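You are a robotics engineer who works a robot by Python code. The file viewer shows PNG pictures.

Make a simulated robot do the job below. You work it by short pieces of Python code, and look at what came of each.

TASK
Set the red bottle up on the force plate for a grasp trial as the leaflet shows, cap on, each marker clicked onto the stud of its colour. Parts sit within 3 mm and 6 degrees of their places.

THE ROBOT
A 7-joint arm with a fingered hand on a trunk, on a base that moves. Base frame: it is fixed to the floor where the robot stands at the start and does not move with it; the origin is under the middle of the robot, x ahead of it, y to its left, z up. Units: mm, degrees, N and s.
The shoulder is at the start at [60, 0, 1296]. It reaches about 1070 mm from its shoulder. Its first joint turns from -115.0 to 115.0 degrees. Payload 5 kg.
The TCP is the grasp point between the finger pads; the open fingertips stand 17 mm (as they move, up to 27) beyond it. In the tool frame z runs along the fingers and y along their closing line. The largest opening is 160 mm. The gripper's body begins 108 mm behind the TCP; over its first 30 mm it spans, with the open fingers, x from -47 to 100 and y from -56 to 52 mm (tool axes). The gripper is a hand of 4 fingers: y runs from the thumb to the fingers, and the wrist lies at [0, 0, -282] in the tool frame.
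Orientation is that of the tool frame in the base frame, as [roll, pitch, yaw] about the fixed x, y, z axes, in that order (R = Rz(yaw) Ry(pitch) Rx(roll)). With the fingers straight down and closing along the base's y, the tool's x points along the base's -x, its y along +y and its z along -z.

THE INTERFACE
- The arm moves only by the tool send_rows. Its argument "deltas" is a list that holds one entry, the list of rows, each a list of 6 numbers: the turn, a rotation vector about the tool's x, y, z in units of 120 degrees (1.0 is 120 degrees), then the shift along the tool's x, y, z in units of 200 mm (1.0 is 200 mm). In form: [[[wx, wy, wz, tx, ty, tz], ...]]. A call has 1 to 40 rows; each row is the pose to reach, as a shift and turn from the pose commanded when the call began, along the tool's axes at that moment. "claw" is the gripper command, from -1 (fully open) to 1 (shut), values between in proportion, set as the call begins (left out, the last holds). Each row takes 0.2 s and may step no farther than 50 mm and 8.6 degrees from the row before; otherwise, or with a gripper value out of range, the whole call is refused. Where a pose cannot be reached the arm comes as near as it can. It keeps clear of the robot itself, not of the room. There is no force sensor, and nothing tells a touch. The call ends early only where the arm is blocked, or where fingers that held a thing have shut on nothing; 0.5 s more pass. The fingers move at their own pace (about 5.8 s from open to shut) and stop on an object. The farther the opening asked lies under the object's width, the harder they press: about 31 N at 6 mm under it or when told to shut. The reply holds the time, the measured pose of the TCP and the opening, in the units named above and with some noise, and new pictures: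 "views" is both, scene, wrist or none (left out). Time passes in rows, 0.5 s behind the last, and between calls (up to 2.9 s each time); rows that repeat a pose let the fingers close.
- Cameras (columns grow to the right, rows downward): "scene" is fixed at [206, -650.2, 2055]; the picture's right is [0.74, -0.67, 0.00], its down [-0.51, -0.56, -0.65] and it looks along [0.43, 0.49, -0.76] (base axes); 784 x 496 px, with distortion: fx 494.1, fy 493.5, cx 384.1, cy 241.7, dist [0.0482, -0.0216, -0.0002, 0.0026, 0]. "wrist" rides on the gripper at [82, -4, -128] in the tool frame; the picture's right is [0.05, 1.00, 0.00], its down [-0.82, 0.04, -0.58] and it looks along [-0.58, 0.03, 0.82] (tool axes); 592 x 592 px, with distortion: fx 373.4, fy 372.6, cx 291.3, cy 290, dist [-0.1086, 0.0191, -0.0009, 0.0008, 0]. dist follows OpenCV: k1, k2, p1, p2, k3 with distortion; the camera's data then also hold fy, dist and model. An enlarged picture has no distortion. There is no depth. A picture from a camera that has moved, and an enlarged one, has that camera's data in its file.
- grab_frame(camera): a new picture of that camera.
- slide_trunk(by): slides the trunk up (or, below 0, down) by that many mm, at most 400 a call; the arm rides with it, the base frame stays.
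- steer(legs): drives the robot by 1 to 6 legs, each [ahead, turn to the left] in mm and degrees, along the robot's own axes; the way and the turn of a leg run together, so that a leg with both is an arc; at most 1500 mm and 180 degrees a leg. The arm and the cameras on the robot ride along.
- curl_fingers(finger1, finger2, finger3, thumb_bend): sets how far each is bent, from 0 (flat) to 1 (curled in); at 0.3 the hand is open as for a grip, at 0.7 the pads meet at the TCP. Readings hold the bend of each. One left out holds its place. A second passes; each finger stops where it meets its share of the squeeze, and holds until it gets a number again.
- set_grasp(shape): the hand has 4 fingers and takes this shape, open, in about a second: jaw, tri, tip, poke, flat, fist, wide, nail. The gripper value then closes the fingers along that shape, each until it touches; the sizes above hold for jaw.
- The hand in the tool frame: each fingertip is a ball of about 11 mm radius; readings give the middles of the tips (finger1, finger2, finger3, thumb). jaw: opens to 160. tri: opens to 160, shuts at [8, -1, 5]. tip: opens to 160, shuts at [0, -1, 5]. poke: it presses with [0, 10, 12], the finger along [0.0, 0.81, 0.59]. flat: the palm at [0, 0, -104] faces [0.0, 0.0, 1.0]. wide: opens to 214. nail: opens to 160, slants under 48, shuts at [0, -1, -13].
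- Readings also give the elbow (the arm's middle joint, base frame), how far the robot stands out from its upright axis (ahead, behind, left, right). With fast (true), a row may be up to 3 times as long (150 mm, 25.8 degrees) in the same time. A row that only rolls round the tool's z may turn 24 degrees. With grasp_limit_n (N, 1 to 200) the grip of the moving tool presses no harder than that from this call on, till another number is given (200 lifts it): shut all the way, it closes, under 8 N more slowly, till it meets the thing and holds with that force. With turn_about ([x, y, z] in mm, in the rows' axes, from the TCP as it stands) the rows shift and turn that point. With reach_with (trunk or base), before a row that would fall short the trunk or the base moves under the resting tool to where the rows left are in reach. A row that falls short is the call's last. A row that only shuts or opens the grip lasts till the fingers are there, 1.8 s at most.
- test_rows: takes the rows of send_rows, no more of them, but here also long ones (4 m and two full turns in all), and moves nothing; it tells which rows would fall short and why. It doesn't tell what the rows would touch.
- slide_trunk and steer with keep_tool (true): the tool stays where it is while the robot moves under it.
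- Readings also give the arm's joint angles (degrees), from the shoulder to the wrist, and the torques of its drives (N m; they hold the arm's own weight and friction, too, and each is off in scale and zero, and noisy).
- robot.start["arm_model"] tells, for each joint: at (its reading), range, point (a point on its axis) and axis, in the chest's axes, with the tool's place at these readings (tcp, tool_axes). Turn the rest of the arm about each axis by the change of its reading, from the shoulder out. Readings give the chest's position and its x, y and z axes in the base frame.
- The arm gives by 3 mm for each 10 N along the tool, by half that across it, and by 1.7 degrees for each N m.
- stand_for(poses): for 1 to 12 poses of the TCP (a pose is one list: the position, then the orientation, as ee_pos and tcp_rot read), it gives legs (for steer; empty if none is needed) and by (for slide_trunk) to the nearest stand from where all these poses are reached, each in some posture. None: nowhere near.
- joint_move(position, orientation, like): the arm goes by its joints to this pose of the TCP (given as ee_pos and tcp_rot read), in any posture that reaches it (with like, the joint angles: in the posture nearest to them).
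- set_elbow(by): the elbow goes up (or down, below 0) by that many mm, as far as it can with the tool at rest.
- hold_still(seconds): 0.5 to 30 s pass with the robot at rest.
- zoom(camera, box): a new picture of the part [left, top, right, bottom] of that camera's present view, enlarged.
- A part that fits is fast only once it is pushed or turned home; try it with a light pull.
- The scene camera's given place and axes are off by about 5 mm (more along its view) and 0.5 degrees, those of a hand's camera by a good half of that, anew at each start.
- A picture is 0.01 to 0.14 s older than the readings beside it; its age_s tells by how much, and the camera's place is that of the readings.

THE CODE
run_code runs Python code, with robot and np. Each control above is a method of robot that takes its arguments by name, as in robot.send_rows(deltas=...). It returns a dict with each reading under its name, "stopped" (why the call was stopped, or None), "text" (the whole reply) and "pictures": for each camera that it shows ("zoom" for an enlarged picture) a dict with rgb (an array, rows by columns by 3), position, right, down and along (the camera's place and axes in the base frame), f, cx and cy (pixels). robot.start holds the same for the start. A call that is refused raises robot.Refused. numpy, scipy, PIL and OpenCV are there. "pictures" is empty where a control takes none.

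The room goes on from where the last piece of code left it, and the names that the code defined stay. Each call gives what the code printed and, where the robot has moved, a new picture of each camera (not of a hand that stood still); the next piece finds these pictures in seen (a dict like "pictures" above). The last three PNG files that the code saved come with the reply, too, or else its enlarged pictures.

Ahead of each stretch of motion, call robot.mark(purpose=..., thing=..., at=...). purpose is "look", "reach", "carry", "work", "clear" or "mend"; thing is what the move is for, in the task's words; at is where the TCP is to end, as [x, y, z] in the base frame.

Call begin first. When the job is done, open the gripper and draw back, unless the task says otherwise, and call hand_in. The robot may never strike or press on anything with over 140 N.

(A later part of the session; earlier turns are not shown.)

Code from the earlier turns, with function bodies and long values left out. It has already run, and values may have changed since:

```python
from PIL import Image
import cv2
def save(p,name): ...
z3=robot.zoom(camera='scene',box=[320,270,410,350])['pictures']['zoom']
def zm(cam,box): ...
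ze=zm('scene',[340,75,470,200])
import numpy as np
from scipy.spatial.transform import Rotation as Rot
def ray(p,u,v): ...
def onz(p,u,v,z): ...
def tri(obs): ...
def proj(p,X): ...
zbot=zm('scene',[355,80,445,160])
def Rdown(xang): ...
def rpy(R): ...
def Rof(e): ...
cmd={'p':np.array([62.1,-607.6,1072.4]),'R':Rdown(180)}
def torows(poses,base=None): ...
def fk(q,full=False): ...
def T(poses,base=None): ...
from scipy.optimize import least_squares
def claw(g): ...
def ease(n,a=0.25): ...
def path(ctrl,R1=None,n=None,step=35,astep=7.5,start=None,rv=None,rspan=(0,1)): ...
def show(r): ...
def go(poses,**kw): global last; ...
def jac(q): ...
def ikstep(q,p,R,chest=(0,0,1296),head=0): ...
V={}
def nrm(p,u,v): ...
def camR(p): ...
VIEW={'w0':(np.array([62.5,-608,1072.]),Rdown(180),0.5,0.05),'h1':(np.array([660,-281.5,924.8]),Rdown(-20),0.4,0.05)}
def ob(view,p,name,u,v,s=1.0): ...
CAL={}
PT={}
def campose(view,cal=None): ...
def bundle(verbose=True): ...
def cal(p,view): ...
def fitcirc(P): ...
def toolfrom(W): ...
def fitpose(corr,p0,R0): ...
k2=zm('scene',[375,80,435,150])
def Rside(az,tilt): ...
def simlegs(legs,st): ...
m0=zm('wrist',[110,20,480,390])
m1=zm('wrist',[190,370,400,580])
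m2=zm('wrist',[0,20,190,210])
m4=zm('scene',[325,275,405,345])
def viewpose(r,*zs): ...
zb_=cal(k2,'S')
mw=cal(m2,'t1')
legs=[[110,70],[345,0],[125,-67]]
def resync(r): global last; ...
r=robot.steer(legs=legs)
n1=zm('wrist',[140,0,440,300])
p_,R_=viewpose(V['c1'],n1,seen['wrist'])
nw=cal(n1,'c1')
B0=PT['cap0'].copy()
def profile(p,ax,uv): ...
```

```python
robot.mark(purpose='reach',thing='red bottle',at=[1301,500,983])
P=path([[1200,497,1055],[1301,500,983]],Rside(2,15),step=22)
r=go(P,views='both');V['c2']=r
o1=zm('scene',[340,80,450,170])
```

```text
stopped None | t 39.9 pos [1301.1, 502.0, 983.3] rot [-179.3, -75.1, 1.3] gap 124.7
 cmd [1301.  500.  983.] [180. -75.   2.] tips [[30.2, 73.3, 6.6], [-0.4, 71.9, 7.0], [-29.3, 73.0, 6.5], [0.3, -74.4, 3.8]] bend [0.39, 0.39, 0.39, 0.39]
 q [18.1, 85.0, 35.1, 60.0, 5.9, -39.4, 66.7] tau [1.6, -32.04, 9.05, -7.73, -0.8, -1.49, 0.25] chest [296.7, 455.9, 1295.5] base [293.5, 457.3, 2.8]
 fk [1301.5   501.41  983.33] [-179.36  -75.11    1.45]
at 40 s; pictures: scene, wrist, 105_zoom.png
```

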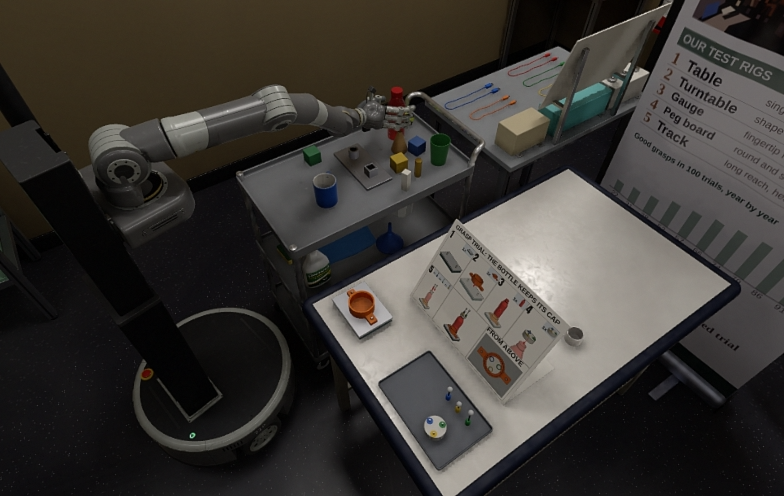

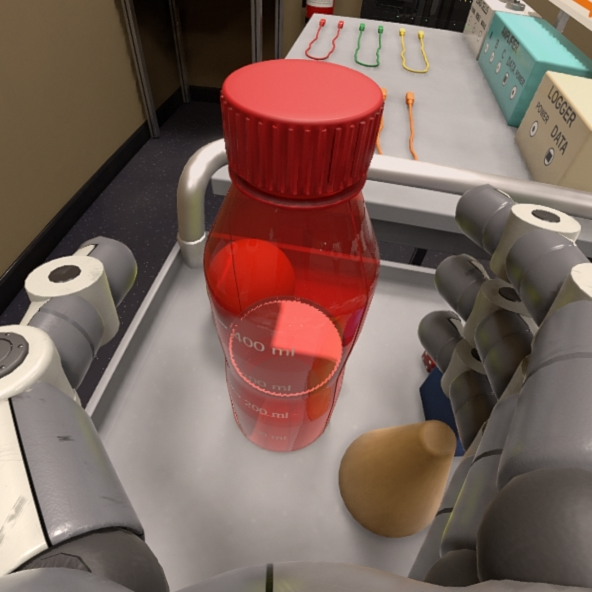

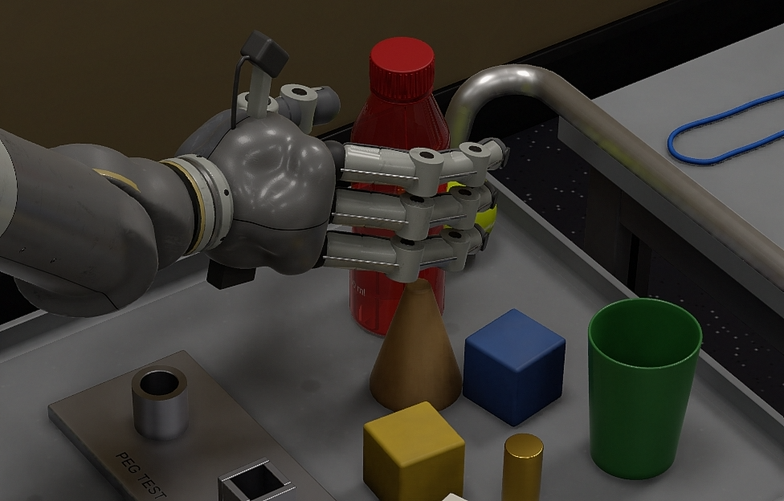

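```python
from scipy.ndimage import map_coordinates,gaussian_filter
def basis(n):
    n=np.array(n,float)/np.linalg.norm(n);a=np.cross([0,1.,0],n) if abs(n[1])<0.9 else np.cross([1.,0,0],n);a/=np.linalg.norm(a);return a,np.cross(n,a),n
def circ(c,r,n=(0,0,1),th=None):
    a,b,n=basis(n);th=np.radians(np.arange(0,360,4)) if th is None else th
    return np.array(c)+r*(np.cos(th)[:,None]*a+np.sin(th)[:,None]*b)
def overlay(p,curves,name,dots=(),sc=1):
    im=cv2.resize(np.ascontiguousarray(p['rgb']),None,fx=sc,fy=sc,interpolation=cv2.INTER_CUBIC)
    im=(255*(im/255.)**0.7).astype(np.uint8)
    for C in curves:
        for u,v in proj(p,C):
            if abs(u)<5000 and abs(v)<5000: cv2.circle(im,(int(round(((u+.5)*sc-.5)*16)),int(round(((v+.5)*sc-.5)*16))),12,(0,255,255),-1,cv2.LINE_AA,4)
    for u,v in dots: cv2.circle(im,(int(round(u*sc*16)),int(round(v*sc*16))),14,(255,255,0),-1,cv2.LINE_AA,4)
    Image.fromarray(im).save(name)
def circfit(obs,c0,r0,n=(0,0,1),fixr=False,fixz=False):
    # obs: list of (picture, list of edge pixels); circle in a plane with normal n
    n=np.array(n,float)
    def res(x):
        c=np.array(c0)+x[:3];r=r0+x[3];o_=[]
        for p,uvs in obs:
            for uv in uvs:
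                o,d=ray(p,*uv);X=o+d*((c-o)@n)/(d@n);v=X-c;Y=c+v/np.linalg.norm(v)*r
                tn=np.cross(n,v);m=np.cross(tn,d);m/=np.linalg.norm(m)
                o_.append((X-Y)@m/np.linalg.norm(X-o)*min(p['f'],2000))
        return np.r_[o_,x[3]*(100 if fixr else 1e-3),x[2]*(100 if fixz else 1e-3)]
    s=least_squares(res,np.zeros(4),loss='soft_l1');return np.array(c0)+s.x[:3],r0+s.x[3],np.sqrt(np.mean(s.fun**2))
o2=zm('wrist',[190,20,410,240])
p_,R_=viewpose(V['c2'],o2,seen['wrist']);VIEW['c2']=(p_,R_,0.5,0.06);print(p_,rpy(R_))
ow=cal(V['c2']['pictures']['wrist'],(p_,R_))
print(circfit([(ow,[(222,86),(384,96),(303,59),(302,125)])],B0,20.5,fixz=True))
overlay(cal(o2,(p_,R_)),[circ(B0,20.5)],'ov.png')
overlay(ow,[circ(B0,20.5),circ(B0-[0,0,200.6],33),circ(B0-[0,0,63],33)],'ov2.png')
```

```text
[1301.26  500.7   982.73] [-179.4   -75.14    1.4 ]
(array([1305.01,  500.23, 1054.62]), np.float64(21.031543742848122), np.float64(0.5234669187021623))
at 40 s; pictures: ov.png, ov2.png
```

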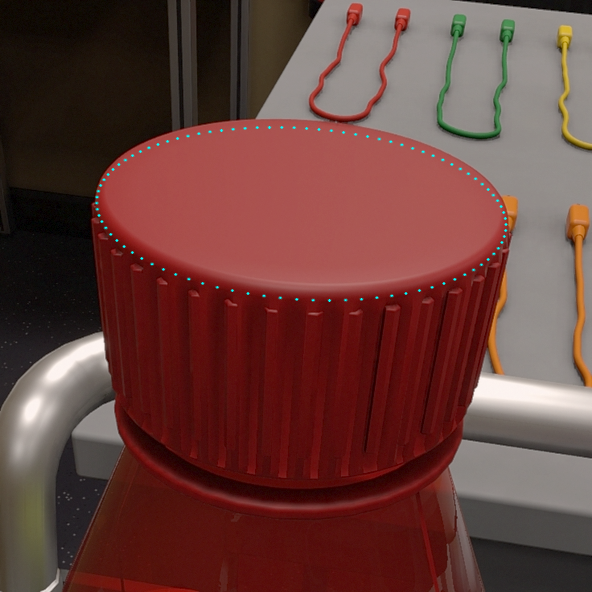

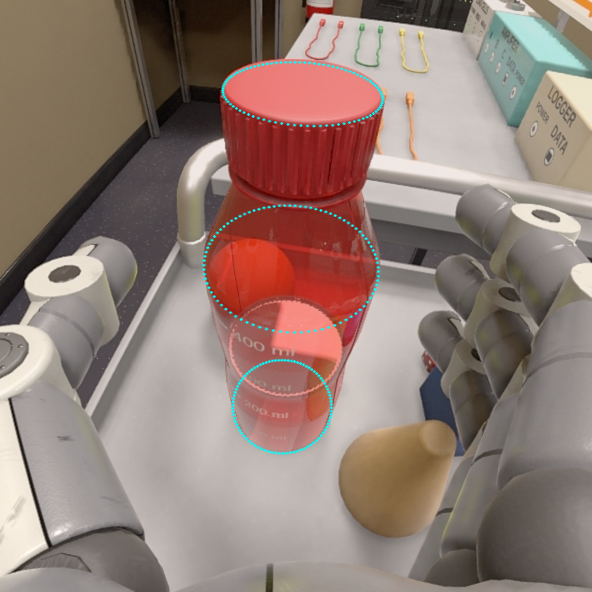

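```python
r=go([(cmd['p'],cmd['R'])]*2,claw=1,grasp_limit_n=35,views='both');V['c3']=r
p_,R_=viewpose(r);ow=cal(r['pictures']['wrist'],(p_,R_))
overlay(ow,[circ(B0,20.5),circ(B0-[0,0,200.6],33),circ(B0-[0,0,63],33)],'ov2.png')
```

```text
stopped None | t 44.2 pos [1300.0, 499.9, 982.5] rot [-178.8, -75.0, 1.0] gap 57.6
 cmd [1301.  500.  983.] [180. -75.   2.] tips [[30.1, 32.8, 6.1], [0.5, 39.7, 6.0], [-29.3, 40.9, 5.7], [0.5, -42.1, 3.3]] bend [0.59, 0.55, 0.55, 0.55]
 q [18.2, 84.9, 35.1, 60.3, 5.9, -39.5, 66.8] tau [1.81, -33.12, 9.64, -8.61, -0.91, -1.94, 0.21] chest [296.9, 455.8, 1295.5] base [293.5, 457.3, 2.8]
 fk [1300.66  501.35  982.81] [-179.07  -75.04    1.2 ]
at 44 s; pictures: scene, wrist, ov2.png
```

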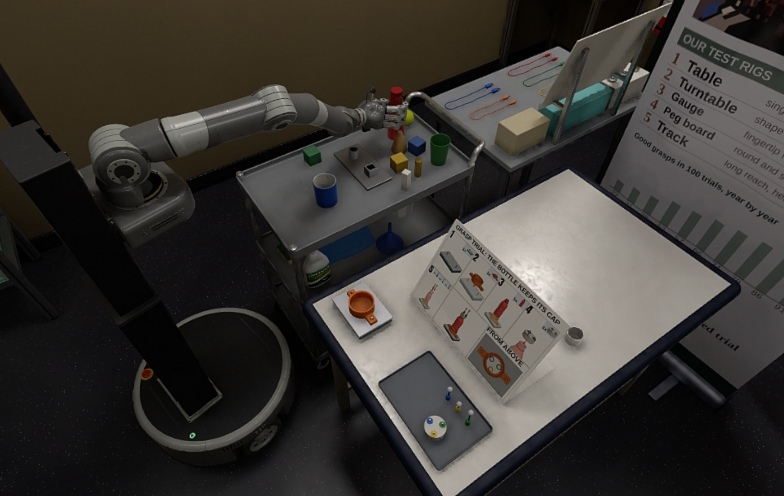

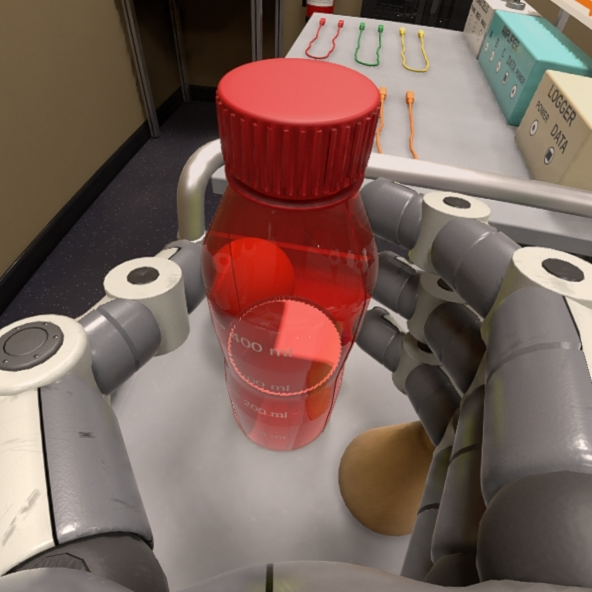

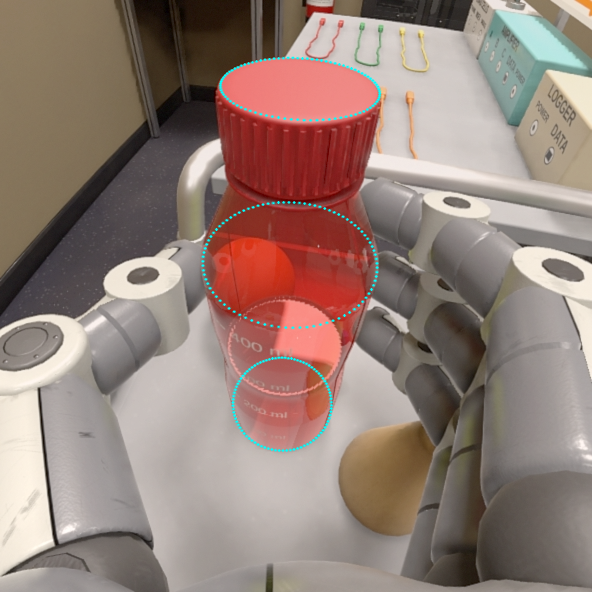

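```python
def Rz(a): return Rot.from_euler('z',a,degrees=True).as_matrix()
cur=(296.7,456,2.9)
legs=[[-80,73],[-335,0],[-75,-79]];fin=simlegs(legs,cur)[-1];print(fin)
def emu(p,R,fin=fin,cur=cur):
    M=Rz(cur[2]-fin[2]);return M@(np.array(p,float)-[fin[0],fin[1],0])+[cur[0],cur[1],0],M@R
carry=emu([770,130,1115],Rside(-3,15));print(carry[0],rpy(carry[1]))
P4=path([[1301,500,1110],[1290,503,1125],[1150,550,1120],carry[0]],carry[1],step=25)
print(len(P4));print(np.array([p for p,R in P4]).round(0))
seq=[([697,0,1000],Rside(-10,15)),([697,0,938],Rside(-10,15)),([630,10,1000],Rside(-10,30)),([590,-150,1000],Rside(-10,65)),([608,-393,900],Rdown(-8)),([608,-393,804],Rdown(-8)),([700,0,1100],Rdown(-48)),([700,0,1020],Rdown(-48)),([682,-439,802],Rdown(-60)),([700,0,1130],Rdown(-60))]
print(T(P4+[emu(*s) for s in seq]))
```

```text
[101.67  42.61  -3.1 ]
[ 952.24  612.77 1115.  ] [180. -75.   3.]
25
[[1301.  500.  985.]
 [1301.  500.  991.]
 [1301.  500. 1001.]
 [1301.  500. 1014.]
 [1300.  500. 1032.]
 [1297.  501. 1054.]
 [1289.  504. 1077.]
 [1273.  509. 1095.]
 [1253.  516. 1106.]
 [1230.  523. 1112.]
 [1207.  531. 1115.]
 [1183.  538. 1117.]
 [1160.  546. 1118.]
 [1137.  553. 1118.]
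 [1113.  561. 1118.]
 [1090.  569. 1118.]
 [1066.  576. 1118.]
 [1043.  584. 1117.]
 [1020.  591. 1117.]
 [ 999.  598. 1116.]
 [ 982.  603. 1116.]
 [ 969.  607. 1115.]
 [ 960.  610. 1115.]
 [ 954.  612. 1115.]
 [ 952.  613. 1115.]]
would fall short: row 28, 29, 30 (row 28: joint 4 at its end (1 is at the shoulder); short by 21.0 mm and 3.0 degrees; another posture of the arm reaches the last pose; with reach_with the robot looks for a place from which the rows are in reach)
at 44 s; pictures: scene, wrist
```

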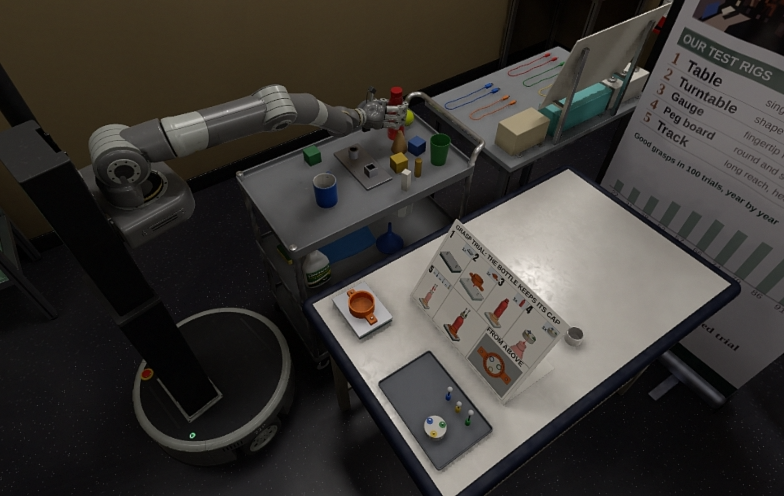

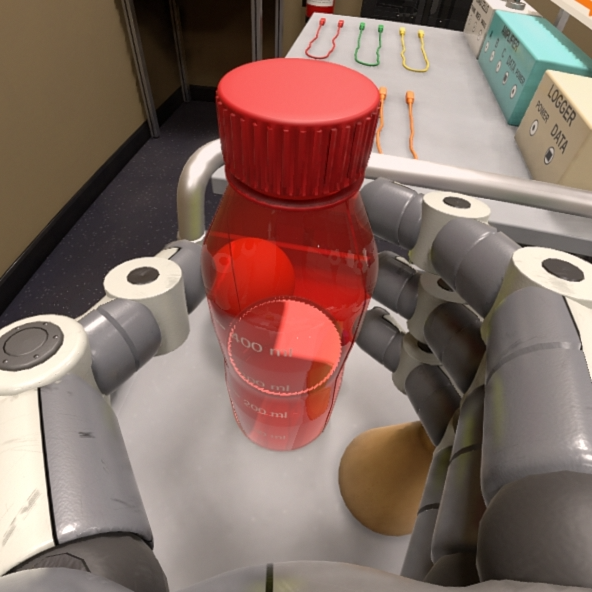

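```python
seq[2:4]=[([690,0,1000],Rside(-10,40)),([680,0,1060],Rside(-10,75))]
print(T(P4+[emu(*s) for s in seq]))
robot.mark(purpose='carry',thing='red bottle',at=[697,0,938])
r=go(P4,views='both');V['c4']=r
pg,Rg=viewpose(V['c3']);BT=Rg.T@(np.array([1304.8,500.2,1054.8])-pg);BA=Rg.T@[0,0,1.]
p_,R_=viewpose(r);ow=cal(r['pictures']['wrist'],(p_,R_));top=p_+R_@BT;ax=R_@BA
overlay(ow,[circ(top,20.5,ax),circ(top-200.6*ax,33,ax),circ(top-63*ax,33,ax)],'ov2.png')
```

```text
every row is in reach
stopped None | t 49.4 pos [950.8, 612.6, 1115.8] rot [-179.3, -74.9, 2.3] gap 57.5
 cmd [ 952.24  612.77 1115.  ] [180. -75.   3.] tips [[30.1, 32.8, 6.1], [0.5, 39.7, 6.0], [-29.3, 40.9, 5.7], [0.5, -42.1, 3.3]] bend [0.59, 0.55, 0.55, 0.55]
 q [25.5, 53.4, 47.4, 135.5, 43.9, -95.9, 82.4] tau [1.09, -19.71, 10.14, -4.31, -1.71, -2.35, 0.23] chest [296.8, 455.9, 1295.5] base [293.5, 457.3, 2.8]
 fk [ 952.63  612.64 1115.54] [-179.19  -74.9     2.24]
at 49 s; pictures: scene, wrist, ov2.png
```

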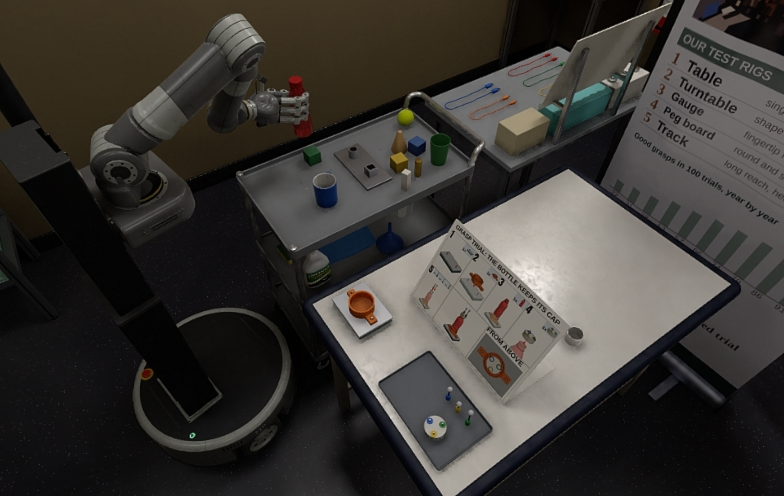

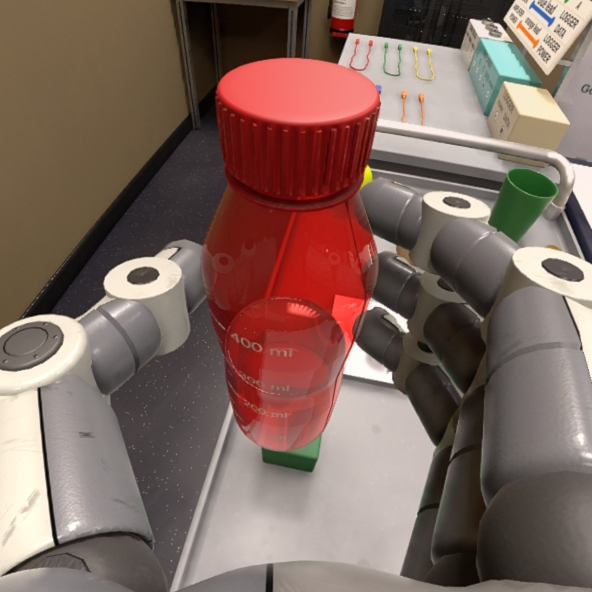

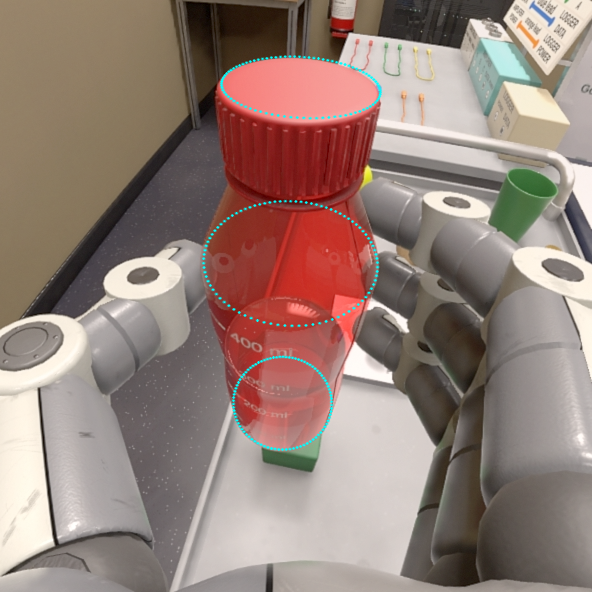

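```python
old=dict(cmd);rb=last
r=robot.steer(legs=legs);resync(r);V['d1']=r
q1=zm('wrist',[300,380,512,592])
pa,Ra=viewpose(rb);pb,Rb=viewpose(r,q1)
dh=Rot.from_matrix(np.array(r['chest axes']).T@np.array(rb['chest axes'])).as_rotvec(degrees=True)[2]
cmd['R']=Rz(dh)@old['R'];cmd['p']=Rz(dh)@(old['p']-rb['chest position'])+r['chest position'];print(dh,cmd['p'],pb,rpy(cmd['R']),rpy(Rb))
```

```text
stopped None | t 58.2 pos [764.3, 122.8, 1115.0] rot [-179.2, -74.9, -4.5] gap 57.6
 cmd [ 764.3  122.8 1115. ] [-179.2  -74.9   -4.5] tips [[30.1, 32.8, 6.1], [0.5, 39.7, 6.0], [-29.3, 40.9, 5.7], [0.5, -42.1, 3.3]] bend [0.59, 0.55, 0.55, 0.55]
 q [25.4, 53.4, 47.3, 135.4, 43.9, -95.8, 82.4] tau [1.28, -19.39, 10.39, -3.89, -1.71, -2.4, 0.25] chest [93.9, 45.3, 1294.6] base [94.5, 47.8, -4.1]
 fk [ 764.22  122.44 1114.22] [-179.27  -74.87   -4.58]
-6.868551264635532 [ 763.39  122.66 1114.1 ] [ 764.6   122.37 1114.81] [180.   -75.    -3.87] [-179.22  -74.91   -4.54]
at 58 s; pictures: scene, wrist, 116_zoom.png
```

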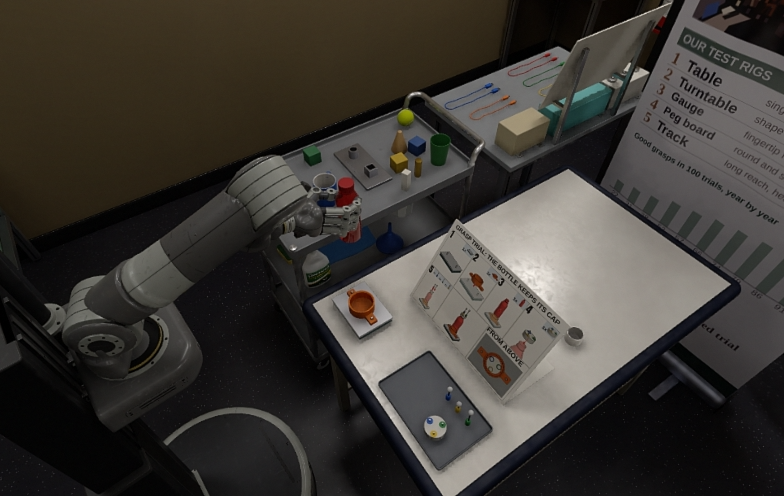

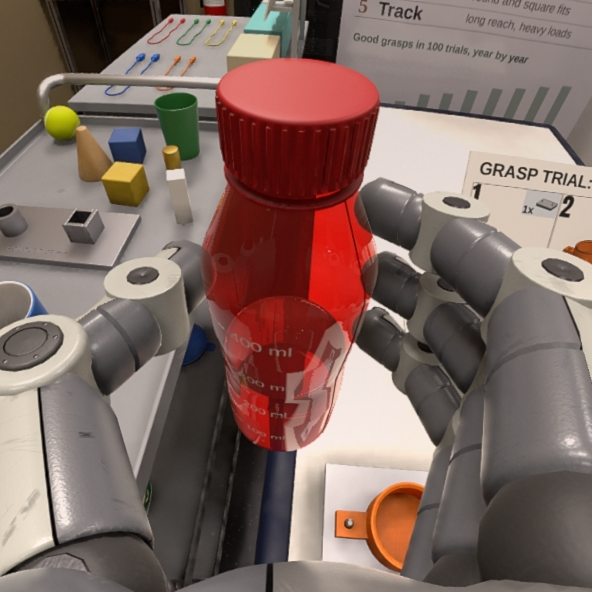

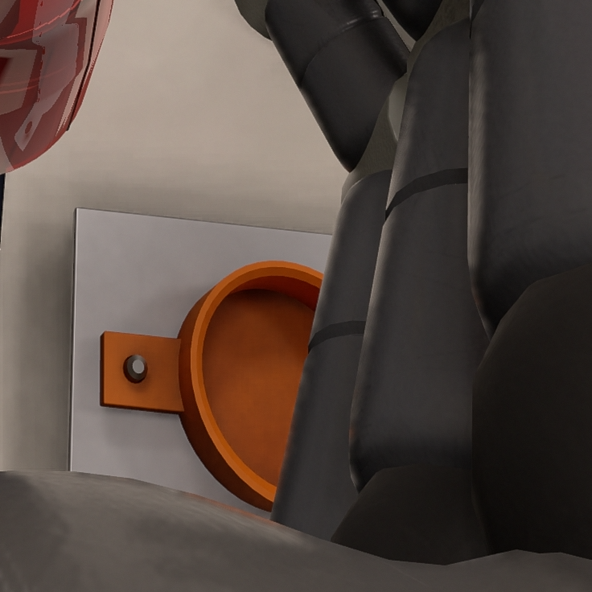

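```python
print(proj(cal(q1,(pb,Rb)),[PT['pinA'],PT['pc2']]),'seen (137.5,367) (76,207.5)')
NC=np.array([699.8,0.2,839.])
Rt=Rside(-8,15)
# keep the bottle upright as it stood on the cart
bot=BT-200.7*BA;print('axis',Rt@BA*100,'bottom offset',Rt@bot)
tgt=NC+[0,0,12]-Rt@bot+[-0.8,0,0];print(tgt)
r=go(path([[tgt[0],tgt[1],1070],tgt],Rt,step=22),views='both');V['d2']=r
q2=zm('wrist',[170,290,400,520])
q3=zm('scene',[315,240,415,340])
p_,R_=viewpose(r,q2);top=p_+R_@BT;ax=R_@BA;print(top-200.7*ax,ax*100)
overlay(cal(q2,(p_,R_)),[circ(top-200.6*ax,33,ax),circ(NC,38.8)],'ov.png')
overlay(cal(q3,'S'),[circ(top-200.6*ax,33,ax),circ(NC,38.8),circ(top,20.5,ax)],'ov2.png')
save(q2,'q2.png')
```

```text
[[139.32 366.81]
 [ 76.21 207.36]] seen (137.5,367) (76,207.5)
axis [  0.18   0.59 100.  ] bottom offset [   4.51   -1.55 -127.87]
[694.49   1.75 978.87]
stopped None | t 61.0 pos [696.1, 2.6, 978.1] rot [-179.4, -75.1, -8.1] gap 57.6
 cmd [694.49   1.75 978.87] [180. -75.  -8.] tips [[30.1, 32.8, 6.1], [0.5, 39.7, 6.0], [-29.3, 40.9, 5.7], [0.5, -42.1, 3.3]] bend [0.59, 0.55, 0.55, 0.55]
 q [35.1, 72.7, 29.8, 136.1, 26.0, -113.1, 93.2] tau [1.46, -21.34, 8.93, 1.65, -1.75, -2.26, 0.21] chest [94.1, 44.9, 1294.6] base [94.6, 47.8, -4.1]
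 fk [695.75   2.37 978.88] [-179.59  -75.1    -8.04]
[701.01   1.93 850.66] [ -0.08   0.37 100.  ]
at 61 s; pictures: scene, wrist, ov.png, ov2.png, q2.png
```

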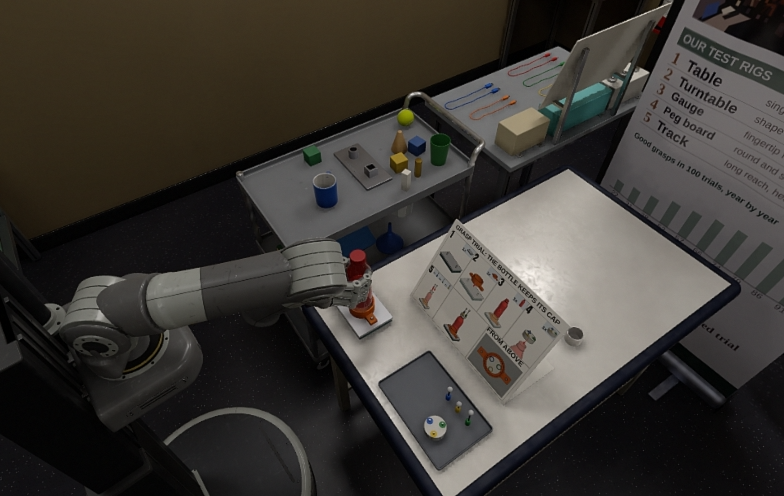

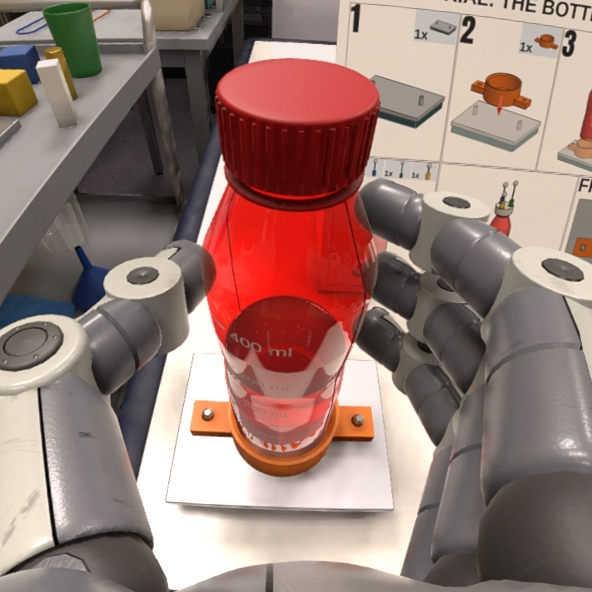

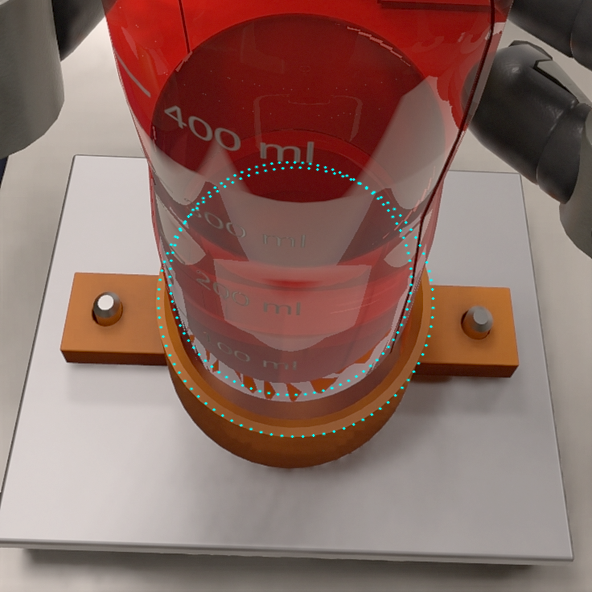

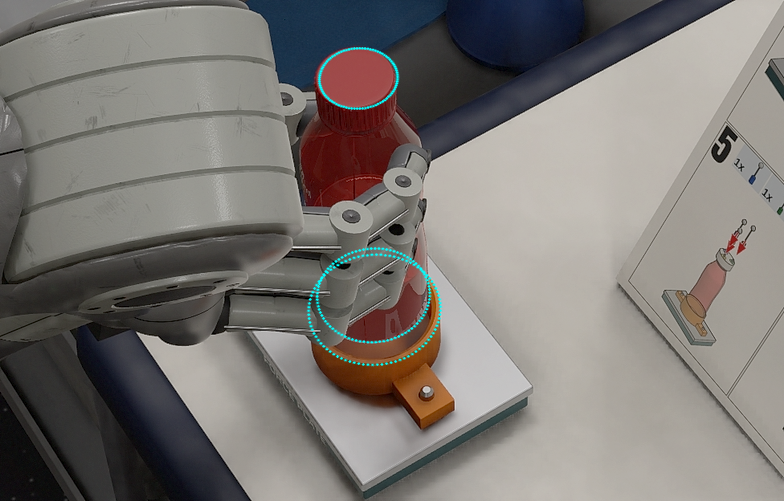

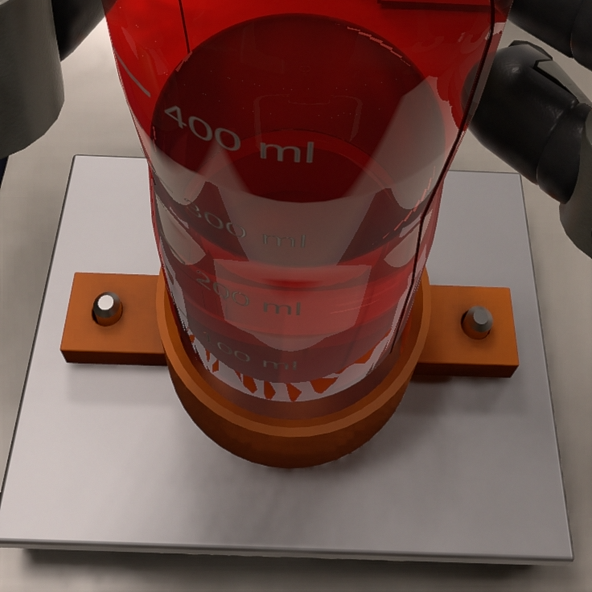

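```python
print('floor',circfit([(cal(m1,'t1'),[(253,222),(180,250),(320,255)]),(cal(m0,'p4'),[(280,461),(205,435),(360,432),(167,360),(393,365)])],[699.8,0.2,808],34))
r=go(path([cmd['p']+[0.3,-0.8,-6],cmd['p']+[0.3,-0.8,-43.5]],n=10),views='both');V['d3']=r
q4=zm('wrist',[170,290,400,520])
q5=zm('scene',[315,240,415,340])
p_,R_=viewpose(r,q4);top=p_+R_@BT;ax=R_@BA;print(top-200.7*ax,ax*100)
```

```text
floor (array([699.88,   1.11, 812.32]), np.float64(33.48545202588042), np.float64(1.0202990056268497))
stopped None | t 63.3 pos [696.6, 0.2, 943.5] rot [-179.5, -75.7, -8.5] gap 57.6
 cmd [694.79   0.95 935.37] [180. -75.  -8.] tips [[30.1, 32.8, 6.1], [0.5, 39.7, 6.0], [-29.3, 40.9, 5.7], [0.5, -42.1, 3.3]] bend [0.59, 0.55, 0.55, 0.55]
 q [34.0, 78.6, 27.4, 131.3, 24.4, -115.4, 94.6] tau [-0.44, -12.28, 4.44, 4.14, 0.85, 1.71, 0.16] chest [92.9, 45.7, 1295.0] base [94.6, 47.8, -4.1]
 fk [696.87   1.21 942.71] [-179.32  -75.7    -8.72]
[703.02  -1.5  815.09] [-1.04  0.58 99.99]
at 63 s; pictures: scene, wrist, 123_zoom.png, 124_zoom.png
```

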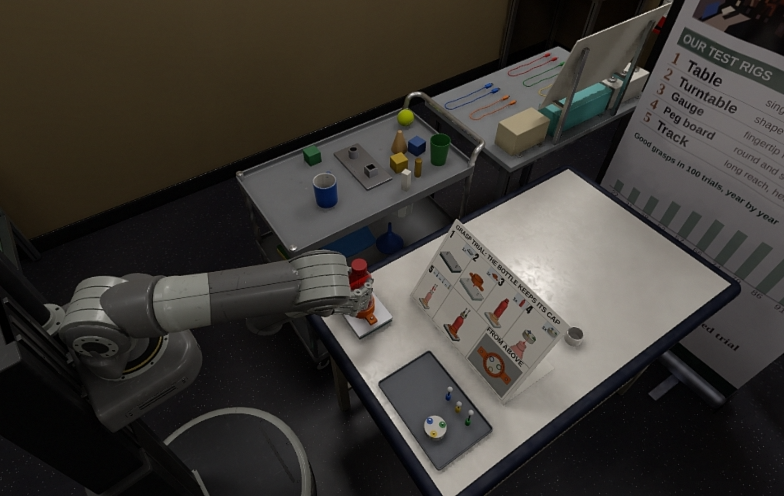

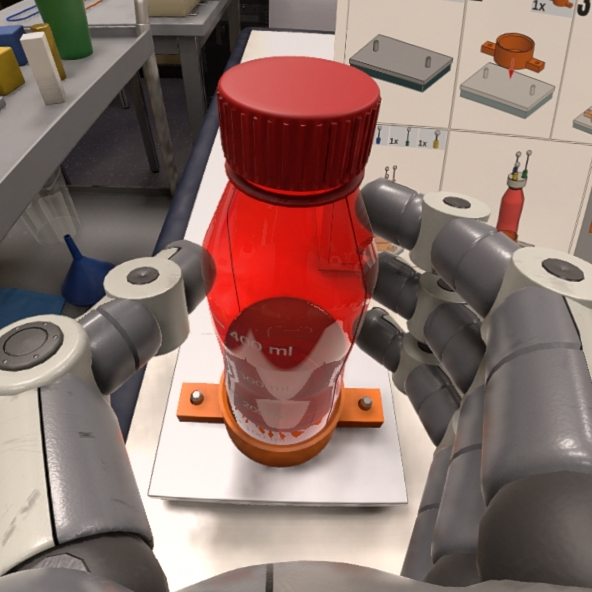

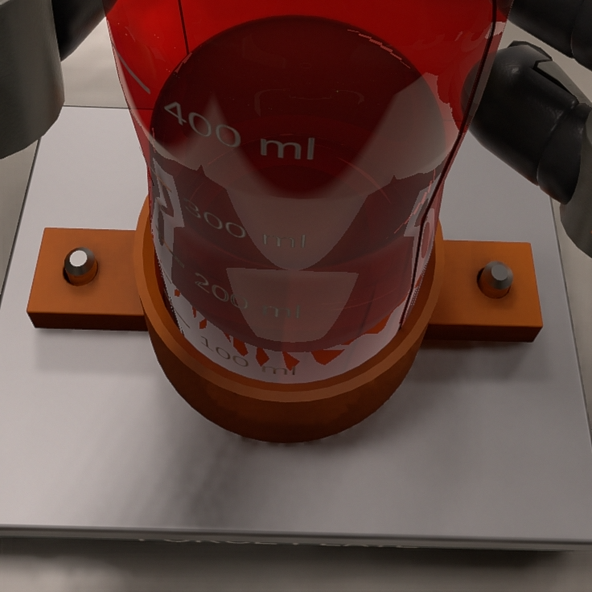

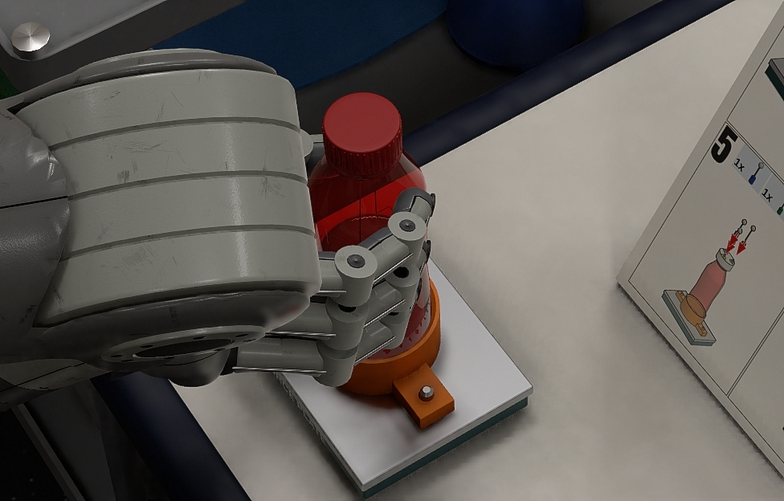

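```python
def enh(p,g=0.6):
    q=dict(p);im=p['rgb'].astype(float);im=gaussian_filter(im,(1,1,0));R=im[...,0];R=cv2.createCLAHE(4,(4,4)).apply(R.astype(np.uint8));q['rgb']=np.stack([R]*3,2);return q
def edgefit(p,C,w=6,ch=None,sign=0):
    uv=proj(p,C);t=np.gradient(uv,axis=0);t/=np.linalg.norm(t,axis=1)[:,None];n=np.c_[t[:,1],-t[:,0]]
    s=np.arange(-w,w+.01,.25);im=gaussian_filter(p['rgb'].astype(float),(1,1,0));out=[]
    for a,b in zip(uv,n):
        Q=a+s[:,None]*b
        if Q.min()<1 or Q[:,0].max()>im.shape[1]-2 or Q[:,1].max()>im.shape[0]-2: continue
        pr=np.stack([map_coordinates(im[...,c],[Q[:,1],Q[:,0]],order=1) for c in range(3)],1)
        g=np.linalg.norm(np.gradient(gaussian_filter(pr,(3,0),mode='nearest'),axis=0),axis=1);k=g.argmax()
        if 1<k<len(s)-2: out.append(Q[k])
    return out
th=lambda a,b,st=6:np.radians(np.arange(a,b,st))
pm0,pm1,pm4=cal(m0,'p4'),cal(m1,'t1'),cal(m4,'S')
for p,n in ((pm0,'a'),(pm1,'b'),(pm4,'c')):
    overlay(enh(p),[circ([699.8,0.3,812],33.6,th=th(0,360,10)),circ([699.8,0.3,816.5],33.6,th=th(5,360,20))],'fl_%s.png'%n)
```

```text
at 63 s; pictures: fl_a.png, fl_b.png, fl_c.png
```

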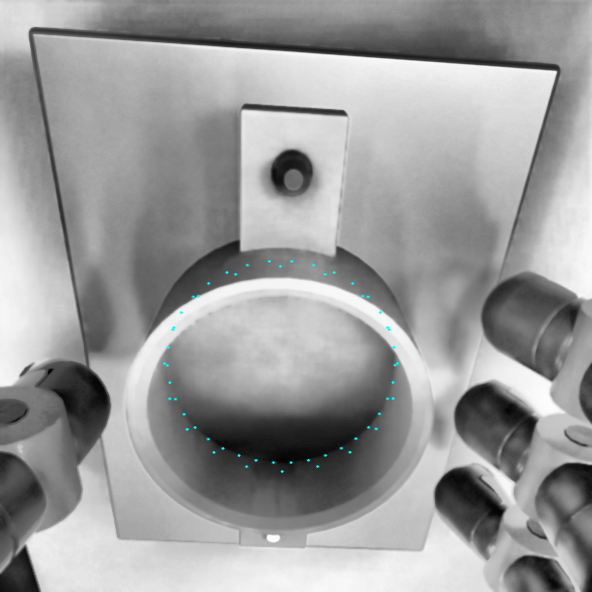

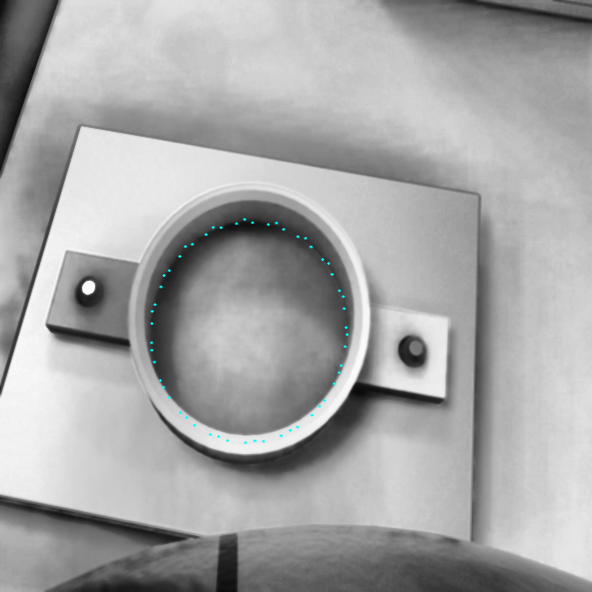

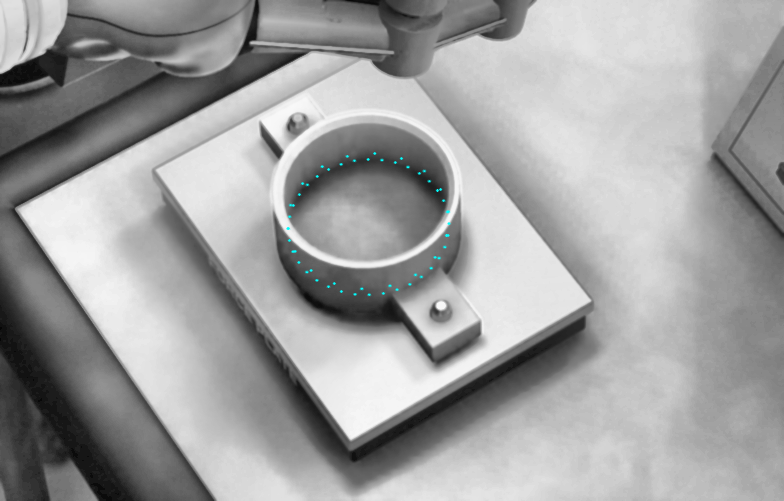

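```python
pc1=cal(n1,'c1');pc2=cal(V['c2']['pictures']['wrist'],VIEW['c2'][:2]);ps=cal(zbot,'S');pt1=cal(m2,'t1')
c0=np.array([1257.5,431,853.]);r0=29
for it in range(3):
    O=[(pc1,edgefit(pc1,circ(c0,r0,th=th(100,250)),5)),(pc2,edgefit(pc2,circ(c0,r0,th=th(70,220)),4)),(ps,edgefit(ps,circ(c0,r0,th=th(150,200)),4)+edgefit(ps,circ(c0,r0,th=th(255,300)),4))]
    c0,r0,e=circfit(O,c0,r0);print(c0,r0,e)
overlay(pc2,[circ(c0,r0)],'ov.png',O[1][1])
overlay(pc1,[circ(c0,r0),circ([1304.8,500.2,c0[2]],33)],'ov2.png',O[0][1])
overlay(cal(o1,'S'),[circ(c0,r0,th=th(0,360,10)),circ([1304.8,500.2,c0[2]],33,th=th(0,360,10))],'ov3.png')
```

```text
[1257.21  430.53  851.72] 30.303598703582495 0.7751207260179638
[1257.81  431.26  849.03] 31.314480491042133 0.22795833428675477
[1258.08  431.46  848.93] 31.58597578218512 0.4034626949579338
at 63 s; pictures: ov.png, ov2.png, ov3.png
```

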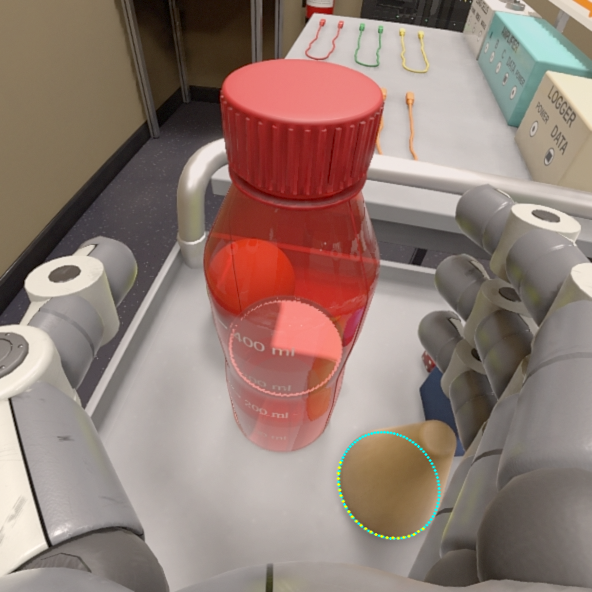

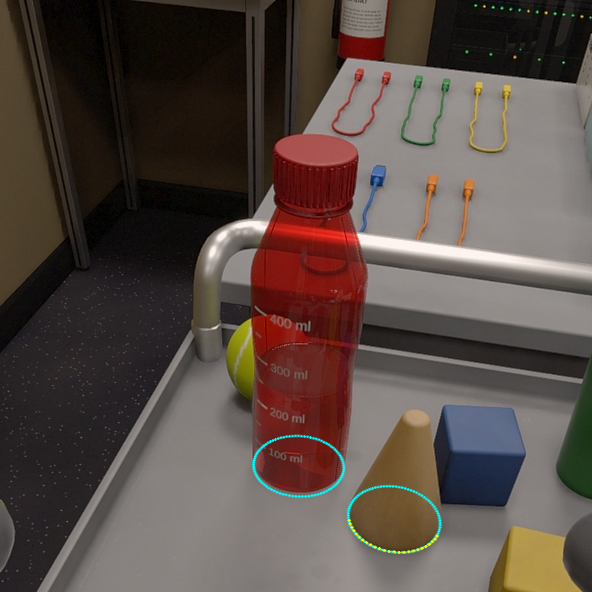

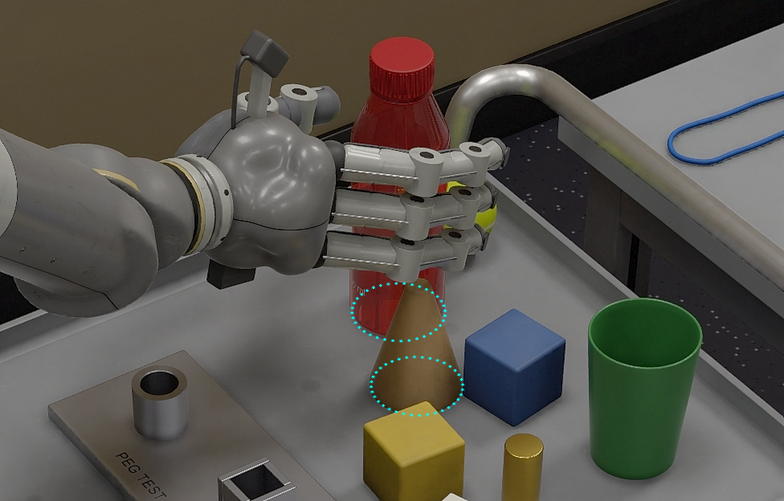

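```python
robot.mark(purpose='clear',thing='red bottle',at=[685,0,1070])
r=go(path([cmd['p']+[0,0,6]],n=2)+[(cmd['p']+[0,0,6],cmd['R'])]*3,claw=claw(105),views='both');V['d4']=r
s1=zm('wrist',[190,20,410,240])
s2=zm('wrist',[160,290,400,530])
s3=zm('scene',[320,245,400,305])
```

```text
stopped None | t 64.7 pos [696.1, -0.1, 941.7] rot [-179.5, -75.0, -8.7] gap 101.2
 cmd [694.79   0.95 941.37] [180. -75.  -8.] tips [[29.6, 62.9, 7.1], [0.0, 62.7, 6.0], [-29.3, 62.8, 6.3], [-0.1, -64.5, 4.1]] bend [0.44, 0.44, 0.44, 0.45]
 q [34.0, 78.3, 27.4, 131.7, 24.6, -114.8, 94.4] tau [1.92, -19.67, 7.97, 2.1, -1.13, -1.67, 0.17] chest [94.3, 44.3, 1295.3] base [94.6, 47.8, -4.1]
 fk [695.79  -0.08 941.19] [-179.32  -74.95   -8.74]
at 65 s; pictures: scene, wrist, 127_zoom.png, 128_zoom.png, 129_zoom.png
```

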